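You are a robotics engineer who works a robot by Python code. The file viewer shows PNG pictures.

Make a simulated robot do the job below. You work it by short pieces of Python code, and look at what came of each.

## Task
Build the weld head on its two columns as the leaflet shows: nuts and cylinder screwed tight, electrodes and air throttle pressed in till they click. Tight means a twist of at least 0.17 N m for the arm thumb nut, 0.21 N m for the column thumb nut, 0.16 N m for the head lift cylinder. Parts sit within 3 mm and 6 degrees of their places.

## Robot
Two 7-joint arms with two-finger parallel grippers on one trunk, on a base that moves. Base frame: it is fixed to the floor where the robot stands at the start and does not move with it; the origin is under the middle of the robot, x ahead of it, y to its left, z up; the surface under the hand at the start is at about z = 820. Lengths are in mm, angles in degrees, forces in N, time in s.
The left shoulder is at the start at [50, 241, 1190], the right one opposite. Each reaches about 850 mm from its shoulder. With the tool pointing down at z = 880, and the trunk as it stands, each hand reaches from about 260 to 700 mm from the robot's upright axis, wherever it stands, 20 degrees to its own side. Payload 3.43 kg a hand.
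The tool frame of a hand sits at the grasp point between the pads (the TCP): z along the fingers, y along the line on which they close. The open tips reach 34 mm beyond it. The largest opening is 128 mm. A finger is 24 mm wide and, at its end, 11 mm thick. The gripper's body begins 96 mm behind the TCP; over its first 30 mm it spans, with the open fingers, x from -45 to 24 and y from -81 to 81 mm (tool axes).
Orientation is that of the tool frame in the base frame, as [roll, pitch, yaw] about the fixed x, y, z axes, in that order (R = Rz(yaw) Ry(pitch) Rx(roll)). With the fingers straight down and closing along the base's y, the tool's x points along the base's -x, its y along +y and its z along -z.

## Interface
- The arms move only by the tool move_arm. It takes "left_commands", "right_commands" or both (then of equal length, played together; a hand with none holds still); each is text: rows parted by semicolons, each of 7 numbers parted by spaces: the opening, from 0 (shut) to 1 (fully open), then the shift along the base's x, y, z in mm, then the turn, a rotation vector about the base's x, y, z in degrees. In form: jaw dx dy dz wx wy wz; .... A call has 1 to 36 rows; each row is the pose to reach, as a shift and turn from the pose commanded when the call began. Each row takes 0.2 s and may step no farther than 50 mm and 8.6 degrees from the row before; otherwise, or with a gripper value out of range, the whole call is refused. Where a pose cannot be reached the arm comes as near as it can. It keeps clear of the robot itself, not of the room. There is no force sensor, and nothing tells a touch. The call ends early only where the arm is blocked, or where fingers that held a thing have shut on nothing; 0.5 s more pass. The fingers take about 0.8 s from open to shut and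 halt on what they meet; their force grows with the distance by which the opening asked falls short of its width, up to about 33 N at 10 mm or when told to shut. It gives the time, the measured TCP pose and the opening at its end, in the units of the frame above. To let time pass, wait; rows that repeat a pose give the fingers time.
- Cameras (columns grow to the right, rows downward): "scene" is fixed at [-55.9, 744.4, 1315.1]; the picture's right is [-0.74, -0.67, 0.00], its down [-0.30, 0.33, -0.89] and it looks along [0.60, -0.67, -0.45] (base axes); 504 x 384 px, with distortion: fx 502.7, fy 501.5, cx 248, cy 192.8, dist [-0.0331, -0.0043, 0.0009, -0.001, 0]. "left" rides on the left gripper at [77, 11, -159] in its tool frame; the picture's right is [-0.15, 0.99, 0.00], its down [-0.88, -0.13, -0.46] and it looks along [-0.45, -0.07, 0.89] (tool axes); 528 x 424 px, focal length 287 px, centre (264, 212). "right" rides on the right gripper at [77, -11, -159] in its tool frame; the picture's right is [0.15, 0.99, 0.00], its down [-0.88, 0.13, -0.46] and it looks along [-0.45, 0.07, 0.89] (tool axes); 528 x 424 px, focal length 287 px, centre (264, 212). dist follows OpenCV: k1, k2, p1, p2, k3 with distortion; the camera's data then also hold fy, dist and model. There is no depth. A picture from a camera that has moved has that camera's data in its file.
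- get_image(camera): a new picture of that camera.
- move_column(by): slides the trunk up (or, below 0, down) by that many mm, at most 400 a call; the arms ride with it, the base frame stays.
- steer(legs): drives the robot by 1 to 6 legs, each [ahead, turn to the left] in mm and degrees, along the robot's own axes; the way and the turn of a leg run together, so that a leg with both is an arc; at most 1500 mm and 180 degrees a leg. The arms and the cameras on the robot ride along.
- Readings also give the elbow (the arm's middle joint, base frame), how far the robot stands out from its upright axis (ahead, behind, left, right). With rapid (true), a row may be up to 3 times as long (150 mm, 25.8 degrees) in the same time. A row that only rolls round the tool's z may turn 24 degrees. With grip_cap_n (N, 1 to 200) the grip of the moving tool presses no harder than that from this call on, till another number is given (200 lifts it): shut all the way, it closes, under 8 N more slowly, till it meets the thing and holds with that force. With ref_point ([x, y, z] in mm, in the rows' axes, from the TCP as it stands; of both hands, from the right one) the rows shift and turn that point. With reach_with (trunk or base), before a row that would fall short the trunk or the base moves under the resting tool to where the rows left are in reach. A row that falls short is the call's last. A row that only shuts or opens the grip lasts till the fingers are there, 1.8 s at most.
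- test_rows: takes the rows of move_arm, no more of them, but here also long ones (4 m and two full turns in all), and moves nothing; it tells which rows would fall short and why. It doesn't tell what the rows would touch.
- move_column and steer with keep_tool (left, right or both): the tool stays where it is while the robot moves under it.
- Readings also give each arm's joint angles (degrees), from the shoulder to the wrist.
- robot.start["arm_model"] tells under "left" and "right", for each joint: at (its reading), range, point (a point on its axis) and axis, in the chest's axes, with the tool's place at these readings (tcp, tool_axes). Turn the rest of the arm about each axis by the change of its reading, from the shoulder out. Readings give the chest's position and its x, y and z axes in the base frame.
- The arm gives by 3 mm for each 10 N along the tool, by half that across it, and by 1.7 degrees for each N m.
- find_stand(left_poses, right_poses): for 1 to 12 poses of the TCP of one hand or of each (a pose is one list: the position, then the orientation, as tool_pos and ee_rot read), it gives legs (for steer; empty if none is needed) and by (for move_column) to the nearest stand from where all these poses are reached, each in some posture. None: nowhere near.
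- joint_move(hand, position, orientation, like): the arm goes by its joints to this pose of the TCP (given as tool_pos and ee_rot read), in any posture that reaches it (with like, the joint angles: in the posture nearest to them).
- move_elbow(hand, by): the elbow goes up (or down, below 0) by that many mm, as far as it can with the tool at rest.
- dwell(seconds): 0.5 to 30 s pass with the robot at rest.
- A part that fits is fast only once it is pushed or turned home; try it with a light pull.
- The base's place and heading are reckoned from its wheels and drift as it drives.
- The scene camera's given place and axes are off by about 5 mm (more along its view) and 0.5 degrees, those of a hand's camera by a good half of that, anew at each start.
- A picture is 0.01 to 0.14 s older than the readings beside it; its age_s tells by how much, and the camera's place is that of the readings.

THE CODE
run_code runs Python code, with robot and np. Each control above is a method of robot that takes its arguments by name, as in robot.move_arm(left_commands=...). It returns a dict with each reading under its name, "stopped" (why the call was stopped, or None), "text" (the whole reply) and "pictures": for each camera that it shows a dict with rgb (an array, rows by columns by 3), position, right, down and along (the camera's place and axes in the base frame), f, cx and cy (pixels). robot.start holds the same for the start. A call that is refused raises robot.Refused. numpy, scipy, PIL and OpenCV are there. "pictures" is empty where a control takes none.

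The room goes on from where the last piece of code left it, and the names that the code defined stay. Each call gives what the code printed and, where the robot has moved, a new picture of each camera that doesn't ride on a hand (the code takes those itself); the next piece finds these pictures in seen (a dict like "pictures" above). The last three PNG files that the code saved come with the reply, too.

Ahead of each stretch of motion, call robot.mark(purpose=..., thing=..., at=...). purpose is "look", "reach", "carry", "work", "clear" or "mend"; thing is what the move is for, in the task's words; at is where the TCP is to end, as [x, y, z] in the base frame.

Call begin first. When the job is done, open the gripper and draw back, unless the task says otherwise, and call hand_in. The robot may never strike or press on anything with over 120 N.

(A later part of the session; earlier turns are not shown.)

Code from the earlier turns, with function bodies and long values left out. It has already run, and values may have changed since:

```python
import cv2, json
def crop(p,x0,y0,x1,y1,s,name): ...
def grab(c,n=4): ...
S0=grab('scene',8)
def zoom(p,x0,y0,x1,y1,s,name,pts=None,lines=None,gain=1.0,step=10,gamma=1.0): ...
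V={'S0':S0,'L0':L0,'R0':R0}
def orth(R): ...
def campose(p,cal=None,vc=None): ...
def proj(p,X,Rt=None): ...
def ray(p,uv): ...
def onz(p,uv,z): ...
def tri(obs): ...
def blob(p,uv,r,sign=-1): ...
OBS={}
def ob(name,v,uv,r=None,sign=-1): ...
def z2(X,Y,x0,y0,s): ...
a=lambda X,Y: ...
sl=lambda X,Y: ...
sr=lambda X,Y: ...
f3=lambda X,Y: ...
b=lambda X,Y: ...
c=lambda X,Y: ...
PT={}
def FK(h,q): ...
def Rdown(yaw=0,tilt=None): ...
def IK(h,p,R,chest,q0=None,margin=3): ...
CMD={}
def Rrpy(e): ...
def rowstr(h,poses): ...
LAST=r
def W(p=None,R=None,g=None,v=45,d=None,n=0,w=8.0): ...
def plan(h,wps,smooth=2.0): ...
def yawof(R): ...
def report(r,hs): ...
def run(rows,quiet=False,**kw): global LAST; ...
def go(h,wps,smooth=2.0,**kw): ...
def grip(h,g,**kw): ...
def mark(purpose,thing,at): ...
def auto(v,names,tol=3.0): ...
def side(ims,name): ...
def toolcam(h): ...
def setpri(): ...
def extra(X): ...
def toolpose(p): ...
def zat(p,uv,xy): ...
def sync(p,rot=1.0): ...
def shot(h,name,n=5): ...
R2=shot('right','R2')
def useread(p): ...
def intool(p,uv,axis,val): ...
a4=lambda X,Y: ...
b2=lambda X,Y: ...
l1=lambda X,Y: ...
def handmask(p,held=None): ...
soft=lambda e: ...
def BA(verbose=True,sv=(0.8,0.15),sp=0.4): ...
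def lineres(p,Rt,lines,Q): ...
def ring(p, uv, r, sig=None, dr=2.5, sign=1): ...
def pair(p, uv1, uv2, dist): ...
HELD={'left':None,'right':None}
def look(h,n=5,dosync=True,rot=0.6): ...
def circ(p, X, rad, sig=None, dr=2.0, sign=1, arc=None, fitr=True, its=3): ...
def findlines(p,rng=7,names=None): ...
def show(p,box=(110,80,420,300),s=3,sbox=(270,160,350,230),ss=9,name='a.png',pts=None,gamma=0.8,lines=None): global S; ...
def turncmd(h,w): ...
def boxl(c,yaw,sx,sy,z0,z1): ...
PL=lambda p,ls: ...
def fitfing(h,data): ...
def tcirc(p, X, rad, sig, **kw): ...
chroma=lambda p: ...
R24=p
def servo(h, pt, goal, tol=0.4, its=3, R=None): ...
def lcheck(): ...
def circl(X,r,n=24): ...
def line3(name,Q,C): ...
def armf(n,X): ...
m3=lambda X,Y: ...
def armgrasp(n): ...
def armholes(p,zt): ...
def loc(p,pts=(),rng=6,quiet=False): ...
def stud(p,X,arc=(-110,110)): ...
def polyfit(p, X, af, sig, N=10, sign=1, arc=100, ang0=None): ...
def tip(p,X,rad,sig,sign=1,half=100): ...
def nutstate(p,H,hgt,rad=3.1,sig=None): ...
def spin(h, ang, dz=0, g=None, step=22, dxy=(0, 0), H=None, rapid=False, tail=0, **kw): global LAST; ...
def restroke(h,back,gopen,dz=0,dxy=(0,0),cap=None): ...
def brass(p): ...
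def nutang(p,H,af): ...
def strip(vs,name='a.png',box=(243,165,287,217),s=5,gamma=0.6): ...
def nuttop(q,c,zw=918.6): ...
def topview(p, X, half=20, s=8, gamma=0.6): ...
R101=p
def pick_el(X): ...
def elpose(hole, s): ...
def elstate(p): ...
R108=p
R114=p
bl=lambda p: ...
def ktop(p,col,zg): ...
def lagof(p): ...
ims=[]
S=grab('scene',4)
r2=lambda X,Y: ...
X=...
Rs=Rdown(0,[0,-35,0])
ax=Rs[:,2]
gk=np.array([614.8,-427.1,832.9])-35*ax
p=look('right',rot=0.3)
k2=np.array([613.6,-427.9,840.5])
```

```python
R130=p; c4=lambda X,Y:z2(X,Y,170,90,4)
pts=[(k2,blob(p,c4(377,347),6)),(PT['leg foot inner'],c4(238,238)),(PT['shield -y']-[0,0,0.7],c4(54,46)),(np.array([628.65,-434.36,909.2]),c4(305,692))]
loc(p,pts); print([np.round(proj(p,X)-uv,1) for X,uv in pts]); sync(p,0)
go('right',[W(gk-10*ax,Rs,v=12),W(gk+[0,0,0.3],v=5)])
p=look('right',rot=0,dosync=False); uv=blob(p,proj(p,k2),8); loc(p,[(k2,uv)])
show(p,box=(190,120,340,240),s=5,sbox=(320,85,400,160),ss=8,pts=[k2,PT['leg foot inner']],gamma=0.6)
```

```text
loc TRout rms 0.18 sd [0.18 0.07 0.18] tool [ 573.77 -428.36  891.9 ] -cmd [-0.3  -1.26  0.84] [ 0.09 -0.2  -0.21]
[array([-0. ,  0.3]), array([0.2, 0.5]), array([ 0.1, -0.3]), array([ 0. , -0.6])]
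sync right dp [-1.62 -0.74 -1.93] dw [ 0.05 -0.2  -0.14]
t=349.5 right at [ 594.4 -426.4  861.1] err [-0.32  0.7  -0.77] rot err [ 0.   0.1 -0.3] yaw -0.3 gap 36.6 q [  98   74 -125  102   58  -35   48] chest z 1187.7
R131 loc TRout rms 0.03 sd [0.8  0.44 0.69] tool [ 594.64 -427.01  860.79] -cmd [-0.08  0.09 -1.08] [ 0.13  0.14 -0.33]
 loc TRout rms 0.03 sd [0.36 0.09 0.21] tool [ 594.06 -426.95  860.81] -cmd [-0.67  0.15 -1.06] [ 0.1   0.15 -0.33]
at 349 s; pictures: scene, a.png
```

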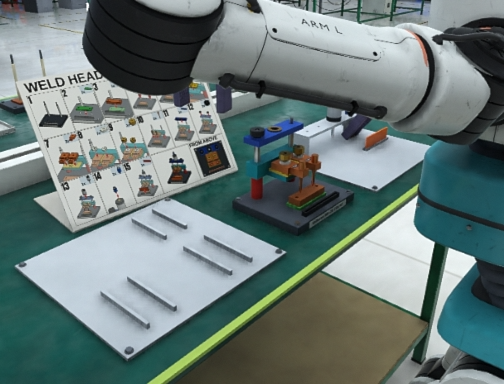

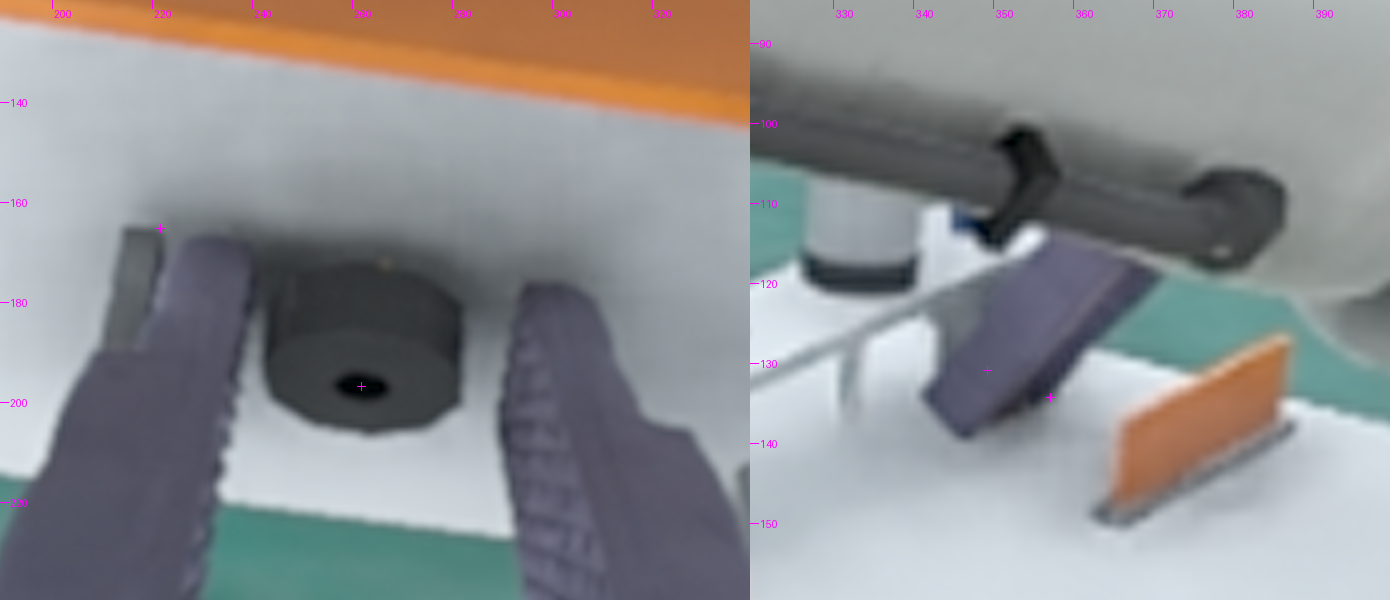

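```python
p0=p; sync(p,0.3)
grip('right',0)
p=grab('right',6); p.update(cmd=dict(CMD['right']),gap=LAST['right_finger_gap'],name='Rk2'); V['Rk2']=p
p['position']=p0['position']; p['_R']=p0['_R']; p['vc']=p0['vc']; p['lines']={}
sh=cv2.phaseCorrelate(p0['rgbf'][60:160,100:220].mean(2).astype(float),p['rgbf'][60:160,100:220].mean(2).astype(float)); print('shift',sh)
uv=blob(p,proj(p,k2),8); Rt,tt=toolpose(p); Hk=Rt.T@(onz(p,uv,840.5)-tt); print(uv,onz(p,uv,840.5),Hk)
side([zoom(q,215,155,315,220,6,None,gamma=0.5,lines=[proj(q,circl(onz(q,blob(q,proj(q,k2),8),840.5)-[0,0,dz],14.2)) for dz in(0,16)]) for q in(p0,p)],'a.png')
```

```text
sync right dp [-0.67  0.15 -1.06] dw [ 0.1   0.15 -0.33]
t=350.2 right at [ 594.6 -426.4  861.1] err [0.54 0.55 0.29] rot err [0.05 0.06 0.16] yaw 0.1 gap 27.0 q [  98   74 -125  102   59  -35   47] chest z 1187.7
shift ((0.31522898136350364, -0.42283121338738283), 0.9642645398679643)
[264.15 197.26] [ 613.77 -426.28  840.5 ] [-4.57  0.74 27.93]
at 350 s; pictures: scene, a.png
```

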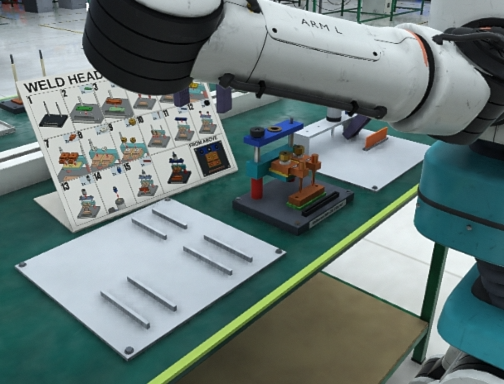

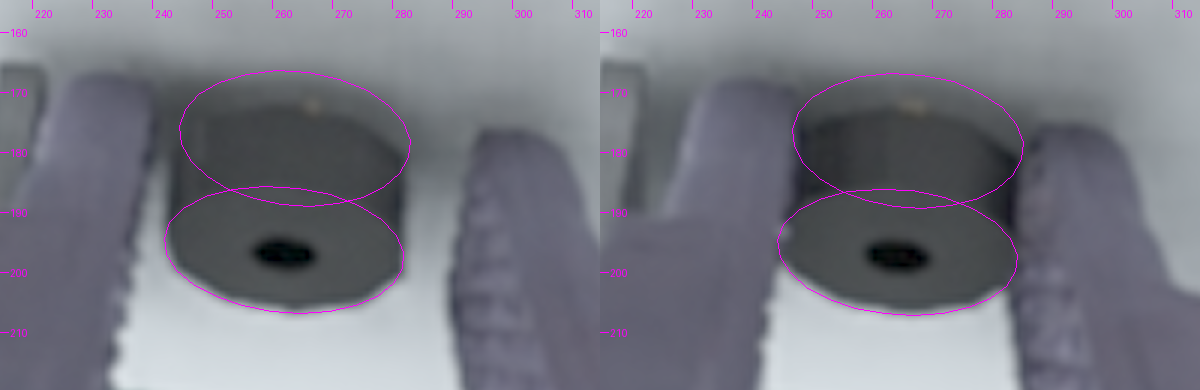

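```python
Kb=Hk+Rt.T@np.array([0,0,-16.]); uvk=uv.copy(); Rs2=Rt.copy()
HELD['right']=[((-18,18),(-14,14),(18,48))]
tgt=PT['cR']-Rs@Kb+[0,0,10]; print(tgt)
mark('carry','second column thumb nut',tgt-[0,0,18])
go('right',[W(d=[-2,0,4],v=6),W(d=[-34,0,26],v=18),W(d=[-25,10,70],v=35),W([505,-190,1040]),W(tgt+[-4,-12,25],Rs),W(tgt,v=12)])
p=look('right',rot=0.3); Rt,tt=toolpose(p); print('nut bottom',Rt@Kb+tt,blob(p,uvk,8)-uvk)
show(p,box=(100,0,460,260),s=3,sbox=(260,85,330,155),ss=7,pts=[PT['cR'],PT['cL']+[0,0,2],Rt@Kb+tt,PT['h1'],PT['h2']],gamma=0.7)
```

```text
[ 528.77  -70.05 1030.04]
t=354.1 right at [ 529.4  -69.1 1029.5] err [ 0.63  0.95 -0.54] rot err [-0.   0.1  0. ] yaw 0.0 gap 26.9 q [ 110   27 -104  122   68  -80   98] chest z 1191.0
R132 loc TLin TLb TRin BL BR BB rms 0.07 sd [0.39 0.26 0.18] tool [ 529.35  -69.6  1028.67] -cmd [ 0.57  0.45 -1.37] [0.01 0.2  0.08]
nut bottom [549.03 -68.85 992.34] [ 0.   -0.23]
at 354 s; pictures: scene, a.png
```

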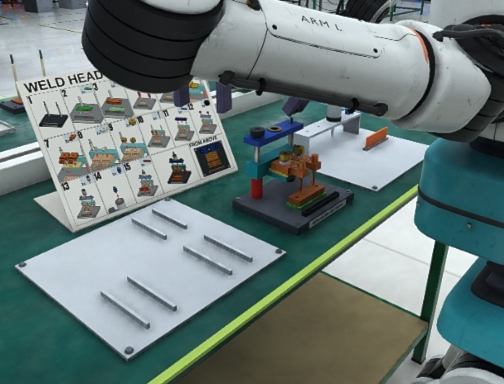

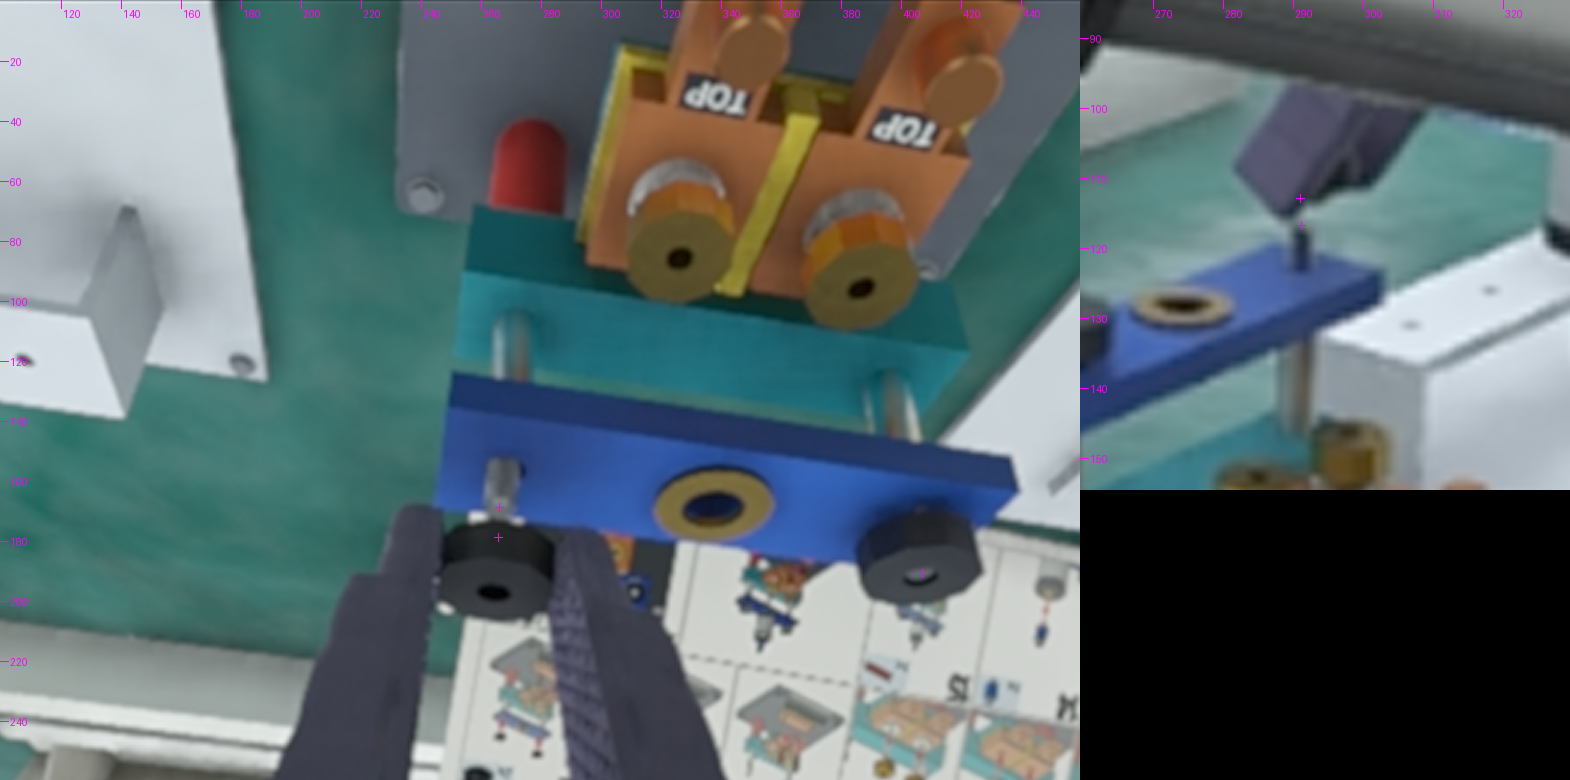

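```python
R132=p
go('right',[W(d=[-0.35,-0.4,-6],n=1.5),W(d=[0,0,-7.5],v=3)],smooth=1.5)
p=look('right',rot=0,dosync=False); Rt,tt=toolpose(p); d=blob(p,uvk,8)-uvk; print('nut bottom',Rt@Kb+tt,d)
if tt[2]-CMD['right']['p'][2]<1.8 and np.abs(d).max()<1:
    go('right',[W(d=[0,0,975.3-(Rt@Kb+tt)[2]],v=3)],smooth=1)
    p=look('right',rot=0,dosync=False); Rt,tt=toolpose(p); print('nut bottom',Rt@Kb+tt,blob(p,uvk,8)-uvk)
show(p,box=(215,125,315,225),s=5,sbox=(260,85,330,155),ss=7,pts=[PT['cR']+[0,0,7.5]],gamma=0.6)
```

```text
t=355.6 right at [ 529.3  -70.5 1016.7] err [ 0.3  -0.5   1.53] rot err [0.08 0.04 0.03] yaw 0.1 gap 26.9 q [ 109   27 -105  122   66  -80   99] chest z 1190.9
R133 loc TLb TRin BL BR BB rms 0.06 sd [0.4  0.25 0.18] tool [ 528.78  -69.91 1017.13] -cmd [-0.22  0.09  1.96] [-0.   -0.    0.08]
nut bottom [548.55 -69.16 980.85] [ 0.01 -0.26]
at 356 s; pictures: scene, a.png
```

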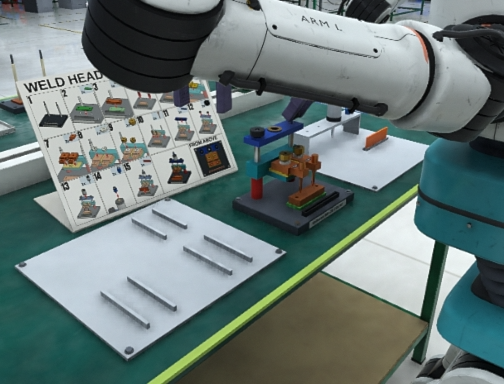

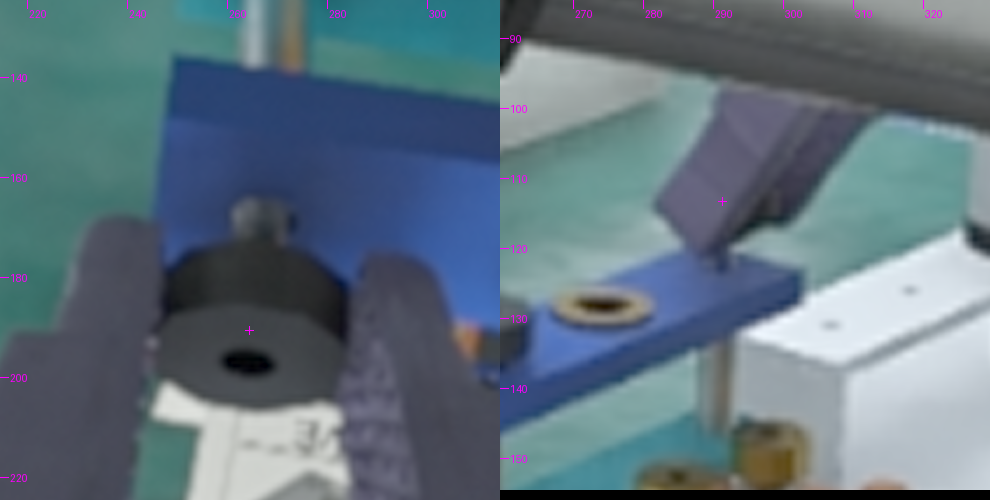

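```python
go('right',[W(d=[0,0,-6],v=3)],smooth=1)
p=look('right',rot=0,dosync=False); Rt,tt=toolpose(p); print('nut bottom',Rt@Kb+tt,blob(p,uvk,8)-uvk)
zoom(p,215,135,315,220,4,'a.png',gamma=0.6,step=20)
```

```text
t=356.3 right at [ 529.6  -69.7 1012.2] err [0.6  0.3  3.03] rot err [ 0.08 -0.16  0.13] yaw 0.2 gap 27.0 q [ 108   27 -105  122   65  -80  100] chest z 1191.0
R134 loc TLb TRin BL BR BB rms 0.09 sd [0.39 0.24 0.17] tool [ 529.15  -69.93 1012.02] -cmd [0.16 0.08 2.86] [-0.1  -0.17  0.18]
nut bottom [549.03 -69.2  975.8 ] [ 0.06 -0.28]
at 356 s; pictures: scene, a.png
```

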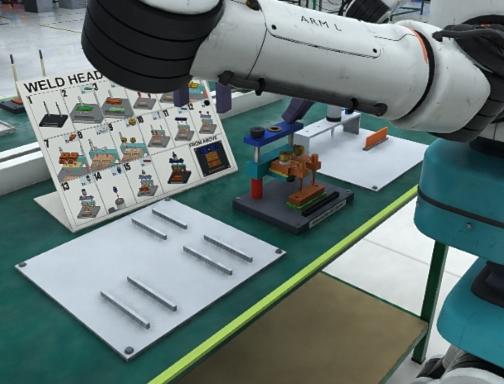

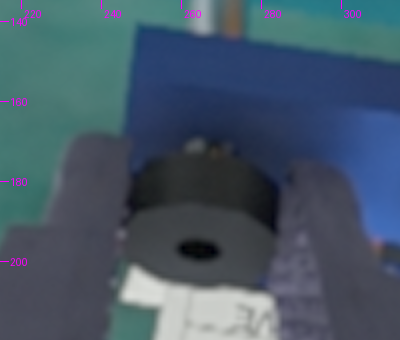

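```python
mark('work','second column thumb nut',[548.6,-69.3,1010])
grip('right',40,quiet=True); CMD['right']['p']+=[0,0,2]
HELD['right']=[((-15,15),(-14,14),(20,40))]
go('right',[W([548.5,-69.6,1015.5],0,g=39)])
p=look('right',rot=0.3); X=ktop(p,PT['cR'],991.5)
c0=CMD['right']['p']; assert abs(X[2]-991.5)<2.5 and np.linalg.norm(c0[:2]-PT['cR'][:2])<3
spin('right',225,dz=1014.5-c0[2],dxy=(PT['cR']-c0)[:2]*0.8,step=23)
grip('right',0)
p=look('right',rot=0,dosync=False); X=ktop(p,PT['cR'],991.5)
go('right',[W(d=[0,0,-1.5],n=1)],smooth=0.01,quiet=True)
spin('right',-315,dz=-1.2)
p=look('right',rot=0,dosync=False); X=ktop(p,PT['cR'],990.5)
S=grab('scene',4); side([topview(p,X,24,6,0.5),zoom(S,265,95,315,143,6,None,gamma=0.7)],'a.png')
```

```text
t=358.8 right at [ 548.2  -69.2 1015.1] err [-0.3  0.4 -0.4] rot err [ 0.3 -0.1  0.2] yaw 0.2 gap 39.9 q [103  21 -97  86 102 -88  64] chest z 1189.7
R135 loc TLin TLf TLb TRin BL BR BF h1 rms 0.13 sd [0.21 0.19 0.2 ] tool [ 548.97  -70.29 1014.93] -cmd [ 0.47 -0.69 -0.57] [ 0.3  -0.21  0.3 ]
  nut top [548.57 -69.3  991.99] r 4.0 e 0.20 in tool [ 0.48  0.88 22.95]
t=361.5 right at [ 548.6  -67.6 1014.8] err [-0.06  1.93  0.3 ] rot err [0.04 0.23 0.11] yaw -134.8 gap 39.9 q [  97   20  -88   86   96  -94 -160] chest z 1190.9
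t=362.2 right at [ 549.1  -68.1 1014.8] err [0.44 1.43 0.3 ] rot err [-0.03  0.16  0.11] yaw -134.8 gap 26.9 q [  97   20  -88   86   96  -95 -160] chest z 1190.9
R136 loc TLf TRin BL BR BF BB rms 0.17 sd [0.3  0.33 0.23] tool [ 549.74  -68.61 1015.47] -cmd [1.08 0.92 0.97] [0.08 0.2  0.1 ]
  nut top [549.49 -69.99 991.47] r 4.0 e 0.26 in tool [-1.09  0.84 24.  ]
t=366.4 right at [ 549.7  -68.2 1013.1] err [1.04 1.33 1.3 ] rot err [ 0.06  0.19 -0.09] yaw -90.0 gap 26.8 q [ 108   19 -105   86  108  -83  153] chest z 1188.9
R137 loc TRin TRf BR BF rms 0.08 sd [0.39 0.39 0.65] tool [ 548.31  -68.42 1014.33] -cmd [-0.35  1.11  2.53] [ 0.07  0.16 -0.16]
  nut top [548.95 -69.28 990.98] r 4.1 e 0.18 in tool [-0.85  0.68 23.35]
at 366 s; pictures: scene, a.png
```

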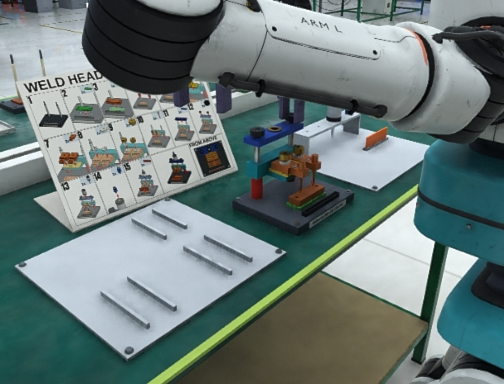

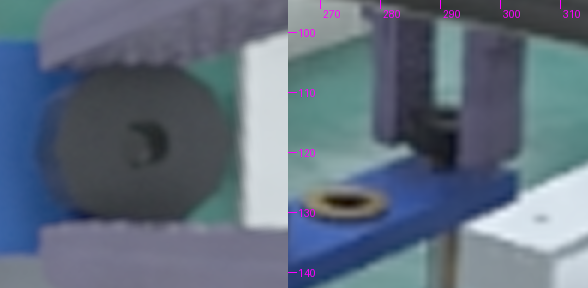

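```python
ims=[]
for i in range(3):
    restroke('right',315,37,dz=0.1,dxy=(0,-0.5) if i==0 else (0,0))
    assert 26<LAST['right_finger_gap']<30
    spin('right',-315,dz=-1.1)
    p=look('right',rot=0,dosync=False); X=ktop(p,PT['cR'],X[2]-1.1); ims.append(topview(p,X,24,5,0.5))
    tt=toolpose(p)[1]
    assert not(lagof(p)>0.5 or np.linalg.norm(tt[:2]-X[:2])>3 or tt[2]<1007.5)
restroke('right',315,37,dz=0.3)
spin('right',-261,dz=-0.8)
p=look('right',rot=0,dosync=False); X=ktop(p,PT['cR'],986.5); ims.append(topview(p,X,24,5,0.5))
spin('right',-54,step=11)
p=look('right',rot=0,dosync=False); X=ktop(p,PT['cR'],986.5); ims.append(topview(p,X,24,5,0.5))
S=grab('scene',4); side(ims+[zoom(S,265,95,315,143,5,None,gamma=0.7)],'a.png')
```

```text
t=370.9 right at [ 549.5  -69.6 1013.1] err [0.84 0.43 1.2 ] rot err [-0.1   0.23  0.01] yaw -134.9 gap 36.6 q [  96   21  -88   86   96  -95 -160] chest z 1190.3
t=375.3 right at [ 548.7  -69.2 1010.6] err [ 0.04  0.83 -0.2 ] rot err [-0.24 -0.11 -0.29] yaw -90.2 gap 26.8 q [ 108   20 -104   86  107  -84  154] chest z 1190.1
R138 loc TRin TRf BR BF rms 0.10 sd [0.39 0.39 0.65] tool [ 548.2   -69.59 1011.96] -cmd [-0.46  0.44  1.16] [-0.22 -0.04 -0.2 ]
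  nut top [548.99 -69.27 990.45] r 3.9 e 0.21 in tool [ 0.43  0.74 21.51]
t=379.6 right at [ 547.5  -68.1 1010.2] err [-1.16  1.93 -0.7 ] rot err [-0.17 -0.12  0.11] yaw -134.8 gap 37.0 q [  96   21  -88   86   95  -95 -160] chest z 1190.5
t=384.2 right at [ 547.9  -68.4 1009.8] err [-0.76  1.63  0.  ] rot err [ 0.16 -0.11  0.01] yaw -89.9 gap 27.1 q [ 107   20 -104   86  107  -83  154] chest z 1190.4
R139 loc TRin TRf BR BF rms 0.06 sd [0.4  0.39 0.65] tool [ 547.86  -69.75 1009.98] -cmd [-0.8   0.27  0.18] [ 0.19 -0.05  0.04]
  nut top [548.55 -69.34 989.19] r 4.0 e 0.18 in tool [ 0.36  0.64 20.8 ]
t=388.3 right at [ 547.4  -68.7 1010.3] err [-1.26  1.33  0.4 ] rot err [-0.1   0.23  0.11] yaw -134.8 gap 37.0 q [  96   21  -89   86   96  -94 -160] chest z 1189.4
t=392.7 right at [ 548.2  -70.4 1009.4] err [-0.46 -0.37  0.6 ] rot err [-0.24 -0.01 -0.29] yaw -90.2 gap 26.5 q [ 106   20 -102   86  105  -84  154] chest z 1190.2
R140 loc TRin TRf BR BF rms 0.04 sd [0.4  0.39 0.65] tool [ 548.06  -70.15 1009.06] -cmd [-0.6  -0.12  0.26] [-0.14 -0.04 -0.25]
  nut top [548.85 -69.29 987.07] r 4.4 e 0.13 in tool [ 0.94  0.74 21.99]
t=397.0 right at [ 547.8  -68.9 1008.6] err [-0.86  1.13 -0.5 ] rot err [0.04 0.09 0.01] yaw -134.9 gap 36.9 q [  96   21  -88   86   95  -94 -160] chest z 1190.2
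t=400.7 right at [ 548.5  -68.2 1007.1] err [-0.16  1.83 -1.2 ] rot err [-0.37 -0.02 -0.09] yaw -36.0 gap 28.1 q [104  20 -99  86 103 -87 101] chest z 1190.3
R141 loc TLin TLb TRin TRf BL BR BF rms 0.12 sd [0.3  0.28 0.19] tool [ 547.3   -69.41 1008.02] -cmd [-1.36  0.62 -0.28] [-0.16 -0.05  0.16]
  nut top [548.53 -69.44 985.51] r 4.7 e 0.14 in tool [-0.94  0.71 22.51]
t=402.2 right at [ 547.9  -69.5 1008.4] err [-0.76  0.53  0.1 ] rot err [-0.14  0.09  0.71] yaw -89.2 gap 26.9 q [ 106   20 -103   86  106  -84  153] chest z 1190.2
R142 loc TRin TRf BR BF rms 0.09 sd [0.4  0.39 0.65] tool [ 548.33  -69.38 1008.26] -cmd [-0.33  0.65 -0.04] [-0.11  0.14  0.73]
  nut top [549.07 -69.25 985.79] r 4.7 e 0.11 in tool [ 0.19  0.76 22.46]
at 402 s; pictures: scene, a.png
```

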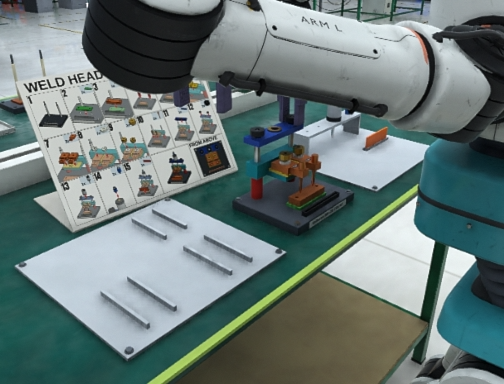

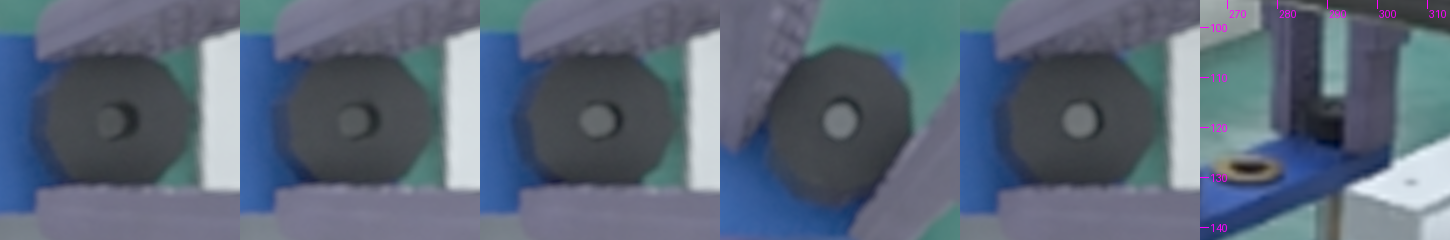

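```python
X=tri({'R130':c4(654,410),'S0':sr(716,365)}); print('rod tip',X)
cy0=np.array([629,X[1],885.5]); print(circ(R101,cy0,21,sig=R101['rgbf'][...,1],arc=(70,170),dr=4),circ(R108,cy0,21,sig=R108['rgbf'][...,1],arc=(90,200),dr=4))
print('top',zat(S0,sr(737,99),cy0),'port',zat(S0,sr(737,78),cy0))
mark('clear','second column thumb nut',[548,-72,1050])
grip('right',37,quiet=True); HELD['right']=None
mark('reach','head lift cylinder',[629,cy0[1],945])
go('right',[W(d=[0,-3,38],v=25),W([600,-250,1045],-10,g=56),W([629,cy0[1]+4,1025],52,g=62),W([629,cy0[1],997],60,v=18)])
p=look('right',rot=0.3)
show(p,box=(120,60,400,280),s=4,sbox=(300,70,380,150),ss=7,pts=[cy0+[0,0,58]],gamma=0.7)
```

```text
rod tip [ 628.74 -364.4   836.84]
(array([ 629.94, -365.27,  885.5 ]), np.float64(19.98018967742717), np.float64(0.06515386545582896)) (array([ 630.07, -365.08,  885.5 ]), np.float64(20.231656064516898), np.float64(0.06381097826234851))
top [ 628.51 -364.7   943.29] port [ 628.99 -364.41  951.33]
t=408.1 right at [ 628.4 -364.   998.3] err [-0.6  0.4  1.3] rot err [0. 0. 0.] yaw 60.0 gap 62.1 q [ 99  46 -98  66  96 -92 -40] chest z 1190.1
R143 loc TRin TRout TRf BR BF rms 0.05 sd [0.44 0.32 0.36] tool [ 628.92 -362.81  998.36] -cmd [-0.08  1.59  1.36] [ 0.03 -0.1   0.07]
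at 408 s; pictures: scene, a.png
```

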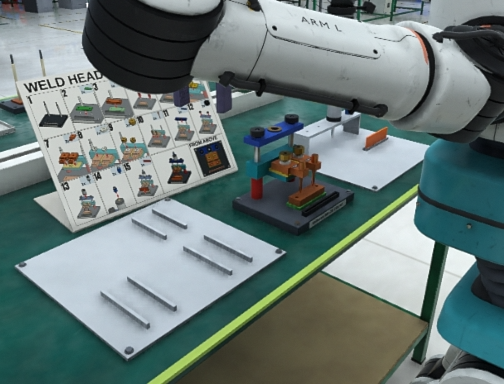

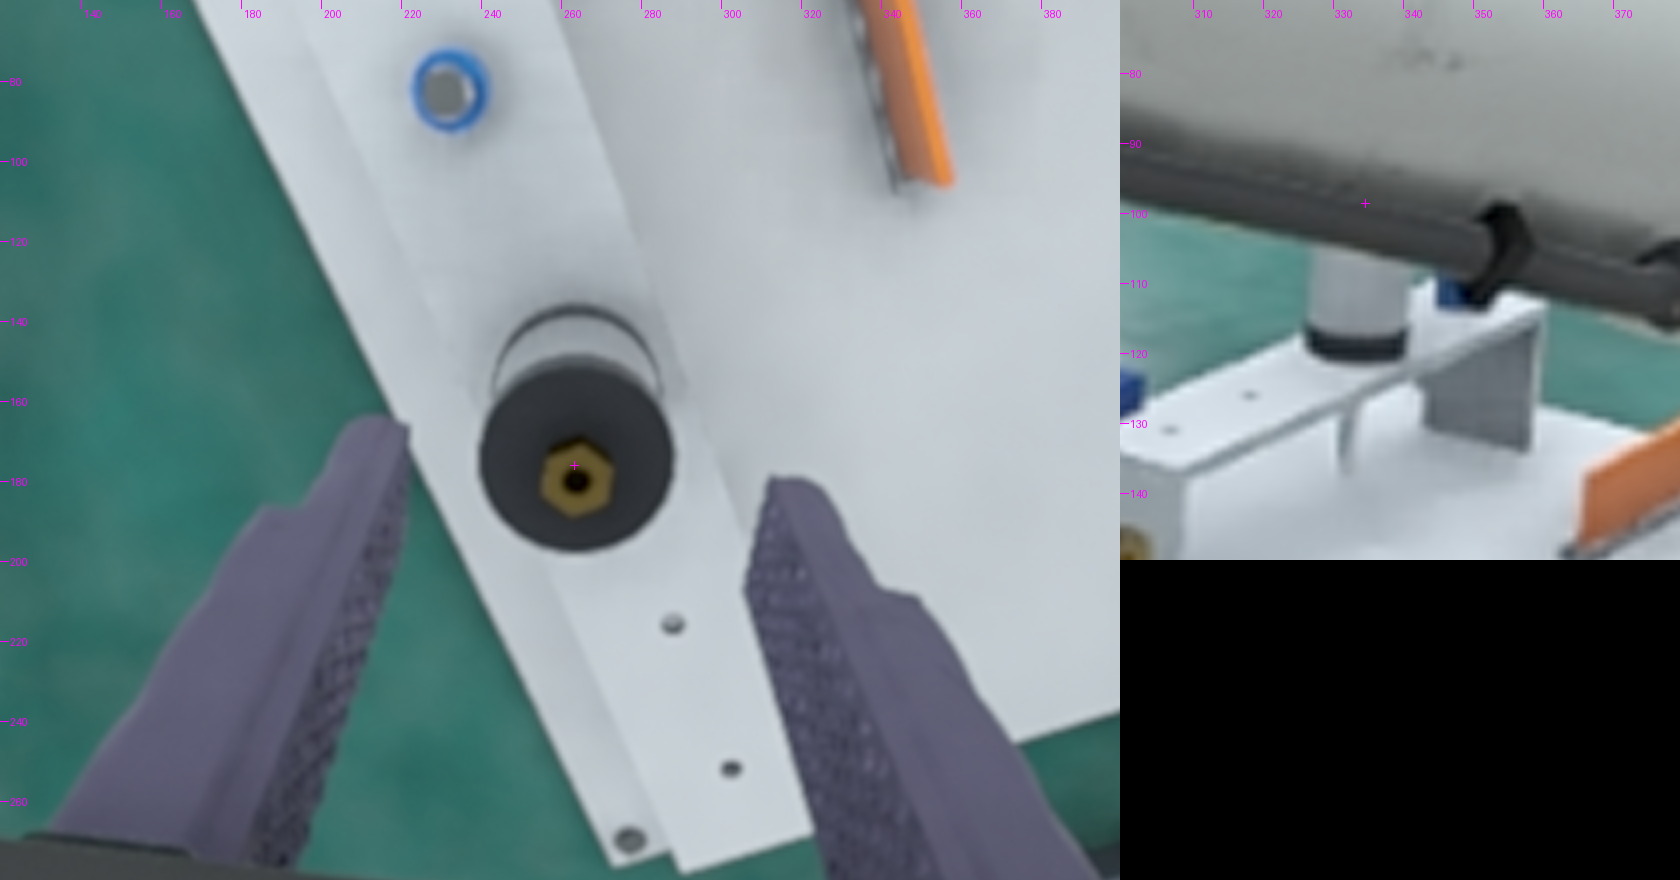

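```python
R143=p
t=campose(p)[1]; vd=np.degrees(np.arctan2(t[1]-cy0[1],t[0]-cy0[0]))
cb_=circ(p,cy0,20,arc=(vd-70,vd+70)); print('bottom',cb_)
ct=circ(p,cy0+[0,0,56],20,arc=(vd+75,vd+285)); print('top',ct,zat(p,proj(p,ct[0]),cb_[0]))
cp=circ(p,cy0+[0,0,64.5],3,sig=p['rgbf'][...,0],dr=3); print('port',cp,zat(p,proj(p,cp[0]),cb_[0]))
zp=zat(p,proj(p,cp[0]),cb_[0])[2]; assert 947<zp<953
print('throttle',circ(p,[628.7,-434.4,909],4.5,sig=p['rgbf'][...,2]),circ(p,[628.7,-434.4,900],7.5,sig=p['rgbf'][...,0]))
g=np.array([*cb_[0][:2],947])-Rdown(60)@np.array([0,0.75,0])
go('right',[W(g+[0,0,12],60,g=54,v=22),W(g,v=8)],quiet=True)
grip('right',0)
assert 35<LAST['right_finger_gap']<43
p=look('right',rot=0.2); pc=p; zt=toolpose(p)[1][2]-zp
Hp=tcirc(p,[0,0.75,zt],3,p['rgbf'][...,0],dr=3); print(Hp); Hp=Hp[0]; hc=zp-885.5
HELD['right']=[((-21,21),(-21,21),(zt,zt+hc))]
boss=np.array([548.6,-14.2,973.3]); print('boss',circ(R132,boss,15.2,sig=bl(R132),arc=(-100,100)))
tgt=boss-Rdown(225)@(Hp+[0,0,hc+49])+[0,0,8]
mark('carry','head lift cylinder',[548.6,-14.2,1035])
go('right',[W(d=[0,0,62],v=18),W([590,-190,1112],140),W(tgt+[3,-15,28],218),W(tgt+[0,0,12],225,v=18),W(tgt,v=10)])
p=look('right',rot=0.3); Rt,tt=toolpose(p); print('rod tip',Rt@(Hp+[0,0,hc+49])+tt,tcirc(p,Hp,3,p['rgbf'][...,0]))
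show(p,box=(170,80,370,260),s=4,sbox=(240,75,310,150),ss=8,pts=[boss,Rt@(Hp+[0,0,hc+49])+tt,Rt@(Hp+[0,0,hc])+tt],lines=[circl(boss,15.2)],gamma=0.7)
```

```text
bottom (array([ 629.03, -363.37,  885.5 ]), np.float64(19.847058785155248), np.float64(0.09838272123822023))
top (array([ 628.71, -364.06,  941.5 ]), np.float64(19.406712892984025), np.float64(0.05919047243702165)) [ 628.98 -363.35  939.4 ]
port (array([ 628.88, -363.59,  950.  ]), np.float64(2.6712046874602353), np.float64(0.0681971251470217)) [ 628.97 -363.35  949.33]
throttle (array([ 629.14, -434.21,  909.  ]), np.float64(4.227683036851058), np.float64(0.2828488533695881)) (array([ 628.87, -434.01,  900.  ]), np.float64(7.685385968359227), np.float64(0.26089424166947567))
t=410.8 right at [ 629.9 -364.6  945.9] err [ 0.22 -0.85 -1.1 ] rot err [-0.14 -0.04 -0.1 ] yaw 59.9 gap 38.7 q [ 93  46 -98  66  94 -86 -40] chest z 1190.1
R144 loc TRin BR BF rms 0.07 sd [0.56 0.54 0.61] tool [ 630.07 -364.07  946.14] -cmd [ 0.39 -0.33 -0.86] [-0.   -0.05 -0.04]
(array([-0.1 ,  0.89, -3.19]), np.float64(2.854834158454525), np.float64(0.048164655442034715))
boss (array([549.39, -13.74, 973.3 ]), np.float64(15.149015355008139), np.float64(0.20579236834661782))
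t=416.7 right at [ 548.   -12.4 1089.7] err [-0.05  1.1  -1.24] rot err [-0.07 -0.21 -0.  ] yaw -135.0 gap 38.7 q [ 103   10  -84   74  100 -101 -159] chest z 1190.8
R145 loc TLin TLf TRin TRf BL BF BB rms 0.13 sd [0.39 0.37 0.23] tool [ 548.03  -12.66 1091.01] -cmd [-0.02  0.83  0.07] [0.03 0.03 0.12]
rod tip [548.52 -13.32 981.37] (array([-0.09,  0.88, -3.19]), np.float64(2.816409147211339), np.float64(0.035937941397503496))
at 417 s; pictures: scene, a.png
```

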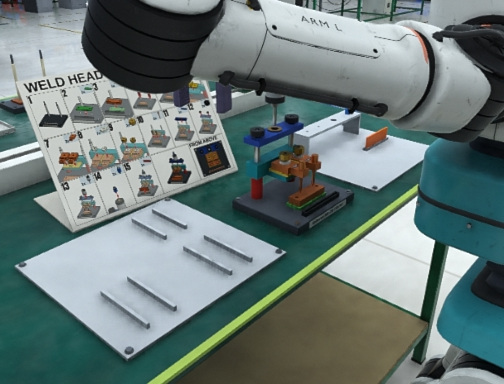

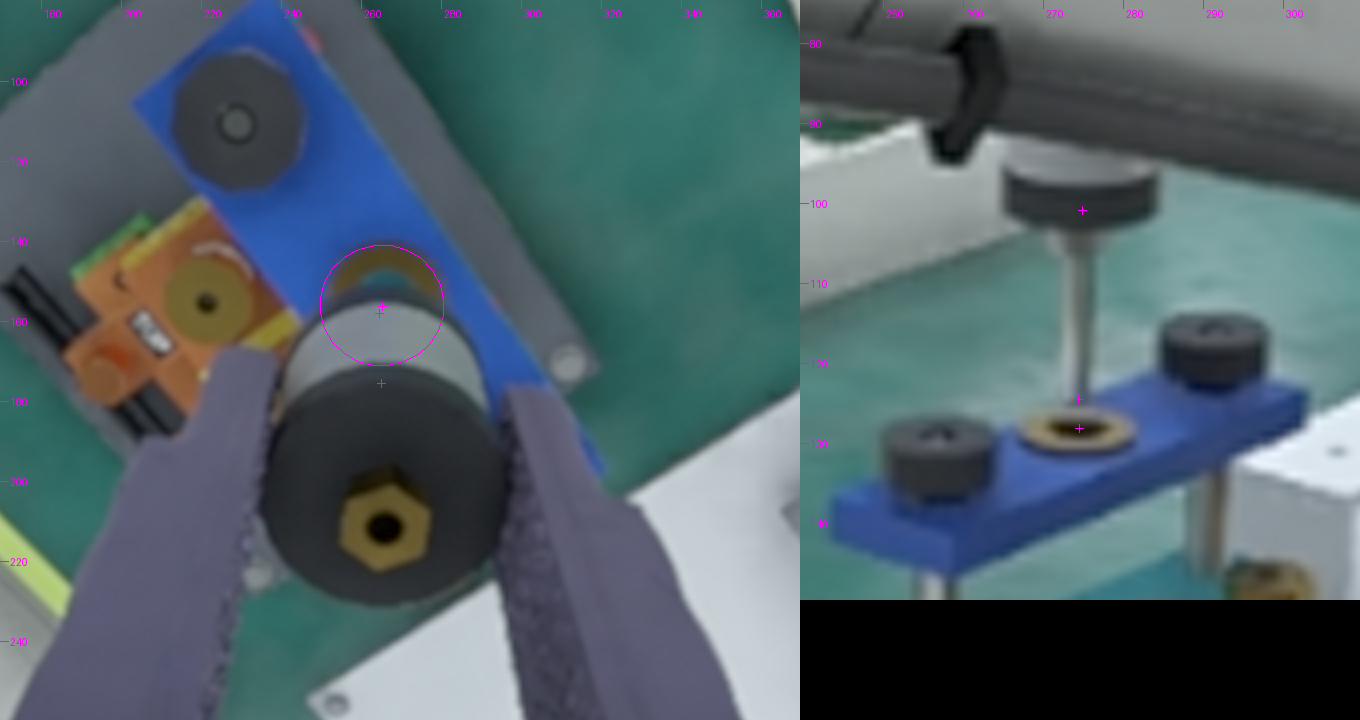

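```python
Cb=Hp+[0,0,hc]
bf=circ(p,boss,15.2,sig=bl(p),arc=(-5,95),fitr=False); print(bf,circ(p,PT['cL']+[0,0,2],4.6,sig=p['rgbf'][...,2]))
print(tcirc(p,Cb,19.9,p['rgbf'][...,1],arc=(10,80),fitr=False))
boss=np.array([548.8,-14.15,973.3])
tg=boss-Rdown(225)@Cb
go('right',[W(tg+[0,0,50],225,v=8),W(tg+[0,0,13.5],v=14)],smooth=1.5)
p=look('right',rot=0); Rt,tt=toolpose(p); print('cyl bottom',Rt@Cb+tt,circ(p,PT['cL']+[0,0,2],4.6,sig=p['rgbf'][...,2]))
```

```text
(array([549.56, -14.12, 973.3 ]), np.float64(15.199922910281437), np.float64(0.08069086928117342)) (array([549.4 ,  40.49, 985.79]), np.float64(4.511754918145905), np.float64(0.1292616230534134))
(array([-0.1 , -0.37, 60.64]), np.float64(19.89992730428638), np.float64(0.39120009178223447))
t=418.1 right at [ 547.3  -15.4 1046.7] err [-0.95 -1.95 -0.74] rot err [-0.07 -0.21 -0.1 ] yaw -135.1 gap 38.7 q [  99   11  -86   78   97  -98 -157] chest z 1190.8
R146 loc TLin TLf TRin BL BF BB rms 0.13 sd [0.34 0.32 0.2 ] tool [ 547.54  -15.39 1047.58] -cmd [-0.7  -1.95  0.14] [ 0.14 -0.02  0.02]
cyl bottom [548.12 -15.94 986.94] (array([549.45,  40.19, 985.79]), np.float64(4.407064384326624), np.float64(0.13650050774218173))
at 418 s; pictures: scene
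```

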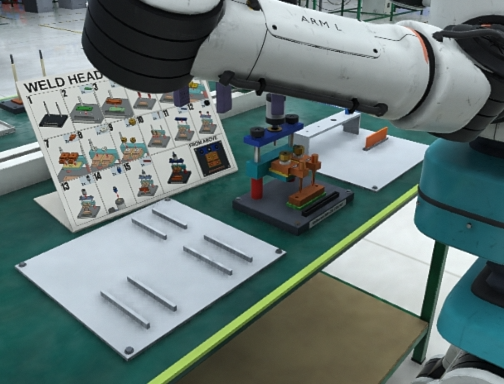

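```python
go('right',[W(d=[1.15,1.15,-1.5],n=1.5),W(d=[0,0,-8],v=3)],smooth=1.5)
def cylstate(p):
    Rt,tt=toolpose(p); print('  cyl bottom',Rt@Cb+tt,'port in tool',*[np.round(x,2) for x in tcirc(p,Hp,2.8,p['rgbf'][...,0],dr=3)])
p=look('right',rot=0,dosync=False); cylstate(p)
S=grab('scene',4); zoom(S,245,85,305,145,7,'a.png',gamma=0.7)
```

```text
t=419.5 right at [ 549.2  -15.1 1039.2] err [ 0.51 -0.86  1.12] rot err [-0.07 -0.21 -0.1 ] yaw -135.1 gap 38.7 q [  99   11  -87   78   98  -96 -158] chest z 1189.9
R147 loc TLin TLf TRin BL BF BB rms 0.16 sd [0.32 0.31 0.19] tool [ 548.8   -14.58 1039.67] -cmd [ 0.11 -0.34  1.59] [ 0.11 -0.03  0.01]
  cyl bottom [549.38 -15.17 979.03] port in tool [-0.07  0.92 -3.19] 2.81 0.04
at 420 s; pictures: scene, a.png
```

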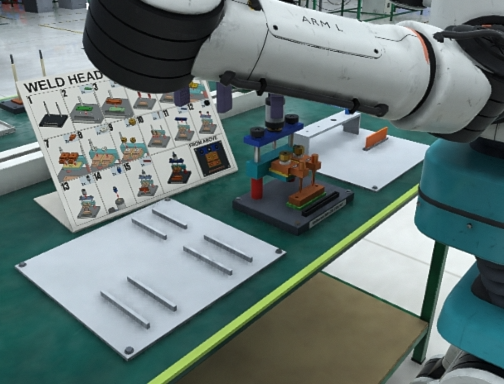

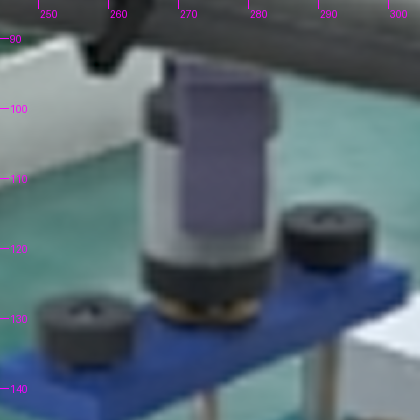

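```python
mark('work','head lift cylinder',[548.8,-14.2,1034])
spin('right',-315,dz=-1.8)
p=look('right',rot=0,dosync=False); cylstate(p)
def ptop(p,zg):
    uv=blob(p,proj(p,[549,-14.3,zg]),7); X,r_,e=circ(p,onz(p,uv,zg),2.8,sig=p['rgbf'][...,0]); Y=zat(p,proj(p,X),[549,-14.3]); Rt,tt=toolpose(p)
    pf=polyfit(p,Y,13,p['rgbf'][...,0],N=6,sign=-1,arc=180)
    print('  port top',Y,'in tool',Rt.T@(Y-tt),'hex',pf[1:4]); return Y
X=ptop(p,1041.5)
```

```text
t=423.1 right at [ 549.5  -13.5 1038.6] err [0.81 0.74 2.32] rot err [ 0.1 -0.1 -0.4] yaw -90.4 gap 38.7 q [ 113    9 -107   78  115  -83  154] chest z 1190.3
R148 loc TRf BL BR BF BB h2 rms 0.07 sd [0.32 0.31 0.36] tool [ 548.58  -14.91 1038.16] -cmd [-0.12 -0.66  1.88] [-0.07 -0.1  -0.31]
  cyl bottom [549.57 -15.09 977.52] port in tool [-0.12  0.95 -3.19] 2.82 0.04
  port top [ 549.38  -14.24 1042.92] in tool [ 0.67  0.81 -4.75] hex (np.float64(12.77), np.float64(58.9), np.float64(0.086))
at 423 s; pictures: scene
```

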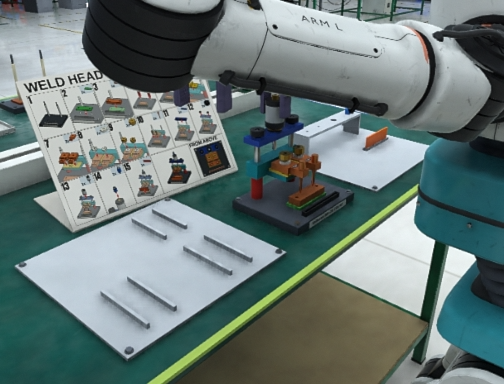

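```python
for i in range(3):
    restroke('right',315,52,dz=0.6,cap=22)
    assert 37<LAST['right_finger_gap']<43
    spin('right',-315,dz=-1.3)
    p=look('right',rot=0,dosync=False); X=ptop(p,X[2]-1.3)
    tt=toolpose(p)[1]
    if lagof(p)>0.4 or np.linalg.norm(tt[:2]-X[:2])>3: break
S=grab('scene',4); zoom(S,245,85,305,145,6,'a.png',gamma=0.7)
```

```text
t=427.7 right at [ 547.9  -12.6 1038. ] err [-0.79  1.64  1.12] rot err [-0.21 -0.07  0.2 ] yaw -134.8 gap 51.8 q [  98   11  -86   78   97  -97 -158] chest z 1190.0
t=432.5 right at [ 549.   -14.6 1034.7] err [ 0.31 -0.36 -0.88] rot err [-0.1 -0.1 -0.1] yaw -90.1 gap 39.1 q [ 112    9 -107   78  114  -83  154] chest z 1191.0
R149 loc TRf BL BR BF BB h2 rms 0.08 sd [0.31 0.3  0.36] tool [ 548.71  -13.94 1036.  ] -cmd [0.01 0.3  0.41] [-0.03 -0.09 -0.03]
  port top [ 549.5   -14.22 1041.93] in tool [-0.27  0.8  -5.94] hex (np.float64(12.77), np.float64(45.2), np.float64(0.074))
t=436.6 right at [ 549.4  -12.1 1036.8] err [0.71 2.14 0.62] rot err [-0.21  0.07  0.1 ] yaw -134.9 gap 52.0 q [  98   11  -86   78   97  -97 -158] chest z 1190.6
t=441.2 right at [ 549.7  -13.3 1034.3] err [ 1.01  0.94 -0.58] rot err [-0.  -0.1 -0.1] yaw -90.1 gap 38.9 q [ 112    9 -107   78  114  -83  154] chest z 1187.2
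R150 loc TRf BL BR BF BB h2 rms 0.10 sd [0.31 0.3  0.37] tool [ 548.88  -14.1  1034.81] -cmd [ 0.18  0.15 -0.07] [ 0.1  -0.07 -0.09]
  port top [ 549.63  -14.19 1041.12] in tool [-0.09  0.76 -6.31] hex (np.float64(12.66), np.float64(30.2), np.float64(0.074))
t=445.4 right at [ 549.2  -13.5 1035.5] err [0.51 0.74 0.02] rot err [-0.21  0.07  0.1 ] yaw -134.9 gap 52.2 q [  98   11  -86   78   96  -97 -158] chest z 1190.8
t=450.4 right at [ 549.3  -13.8 1033.8] err [ 0.61  0.44 -0.38] rot err [ 0.2 -0.2 -0.2] yaw -90.2 gap 38.9 q [ 111   10 -106   78  113  -83  154] chest z 1191.1
R151 loc TRf BL BR BF BB h2 rms 0.08 sd [0.31 0.3  0.36] tool [ 548.85  -14.15 1034.54] -cmd [0.16 0.1  0.36] [ 0.12 -0.13 -0.1 ]
  port top [ 549.63  -14.19 1039.74] in tool [-0.03  0.79 -5.2 ] hex (np.float64(12.71), np.float64(14.8), np.float64(0.073))
at 450 s; pictures: scene, a.png
```

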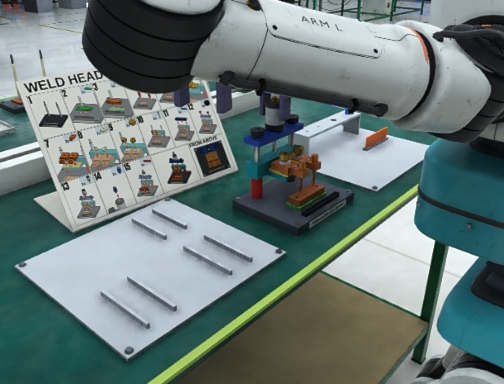

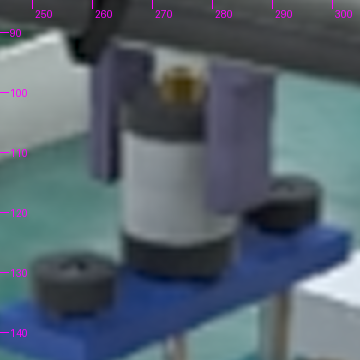

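```python
restroke('right',315,52,dz=0.3)
spin('right',-285,dz=-0.9,step=20)
p=look('right',rot=0,dosync=False); X=ptop(p,X[2]-1)
spin('right',-30,step=10)
p=look('right',rot=0,dosync=False); X=ptop(p,X[2])
S=grab('scene',4); zoom(S,245,85,305,145,6,'a.png',gamma=0.7)
```

```text
t=454.5 right at [ 549.   -12.6 1033.2] err [ 0.31  1.64 -1.28] rot err [-0.21  0.07 -0.1 ] yaw -135.1 gap 51.9 q [  98   11  -87   78   97  -96 -158] chest z 1190.5
t=459.5 right at [ 549.9  -14.5 1031.6] err [ 1.21 -0.26 -1.98] rot err [0.04 0.14 0.7 ] yaw -59.3 gap 39.7 q [ 109   10 -103   78  110  -85  124] chest z 1190.6
R152 loc TLin TLb TRin TRf BL BR BF BB h2 rms 0.14 sd [0.26 0.21 0.14] tool [ 548.79  -14.09 1032.65] -cmd [ 0.1   0.16 -0.93] [-0.02  0.15  1.05]
  port top [ 549.53  -13.85 1038.67] in tool [-0.17  0.74 -6.02] hex (np.float64(12.73), np.float64(15.2), np.float64(0.076))
t=460.6 right at [ 550.1  -14.7 1031.6] err [ 1.41 -0.46 -1.98] rot err [0.1 0.1 0.1] yaw -89.9 gap 39.4 q [ 111   10 -106   78  113  -83  154] chest z 1189.5
R153 loc TRin TRf BL BR BF BB h2 rms 0.11 sd [0.31 0.28 0.33] tool [ 548.81  -13.95 1032.71] -cmd [ 0.12  0.29 -0.87] [ 0.09 -0.01  0.13]
  port top [ 549.58  -14.2  1038.09] in tool [-0.24  0.77 -5.37] hex (np.float64(12.75), np.float64(14.9), np.float64(0.062))
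at 461 s; pictures: scene, a.png
```

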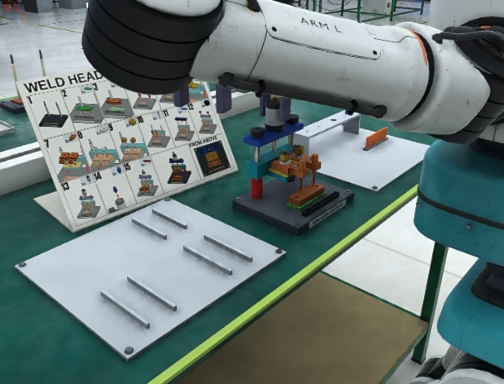

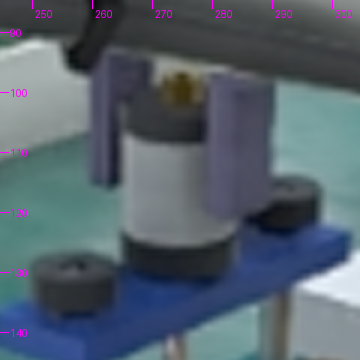

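```python
mark('clear','head lift cylinder',[549,-75,1050])
grip('right',54,quiet=True,grip_cap_n=200); HELD['right']=None
th=np.array([628.9,-434.2,909.2])
mark('reach','air throttle',[th[0],th[1],923])
go('right',[W(d=[0,-62,16],v=25),W([590,-290,1030],-35,g=36),W([th[0],th[1]+6,985],-3,g=32),W([th[0],th[1],956],0,v=18)])
p=look('right',rot=0.3); Rth=p
print(circ(p,th,4.4,sig=bl(p),dr=3),circ(p,[th[0],th[1],885.5],7.7,sig=-bl(p),arc=(110,250)))
show(p,box=(215,130,315,220),s=6,sbox=(245,75,370,150),ss=7,pts=[th],gamma=0.8); V['S7']=S7=S
```

```text
t=465.3 right at [ 626.6 -433.   956.3] err [-2.3  1.2  0.3] rot err [ 0.1 -0.  -0.2] yaw -0.2 gap 32.3 q [  98   49 -106   59  100  -85    9] chest z 1190.1
R154 loc TRin TRout rms 0.06 sd [0.8  0.3  0.34] tool [ 628.16 -434.23  955.37] -cmd [-0.74 -0.03 -0.63] [ 0.23 -0.21 -0.22]
(array([ 628.82, -434.22,  909.2 ]), np.float64(4.68895196207151), np.float64(0.23124627634073253)) (array([ 630.39, -434.06,  885.5 ]), np.float64(7.750068739750063), np.float64(0.047755634462946284))
at 465 s; pictures: scene, a.png
```

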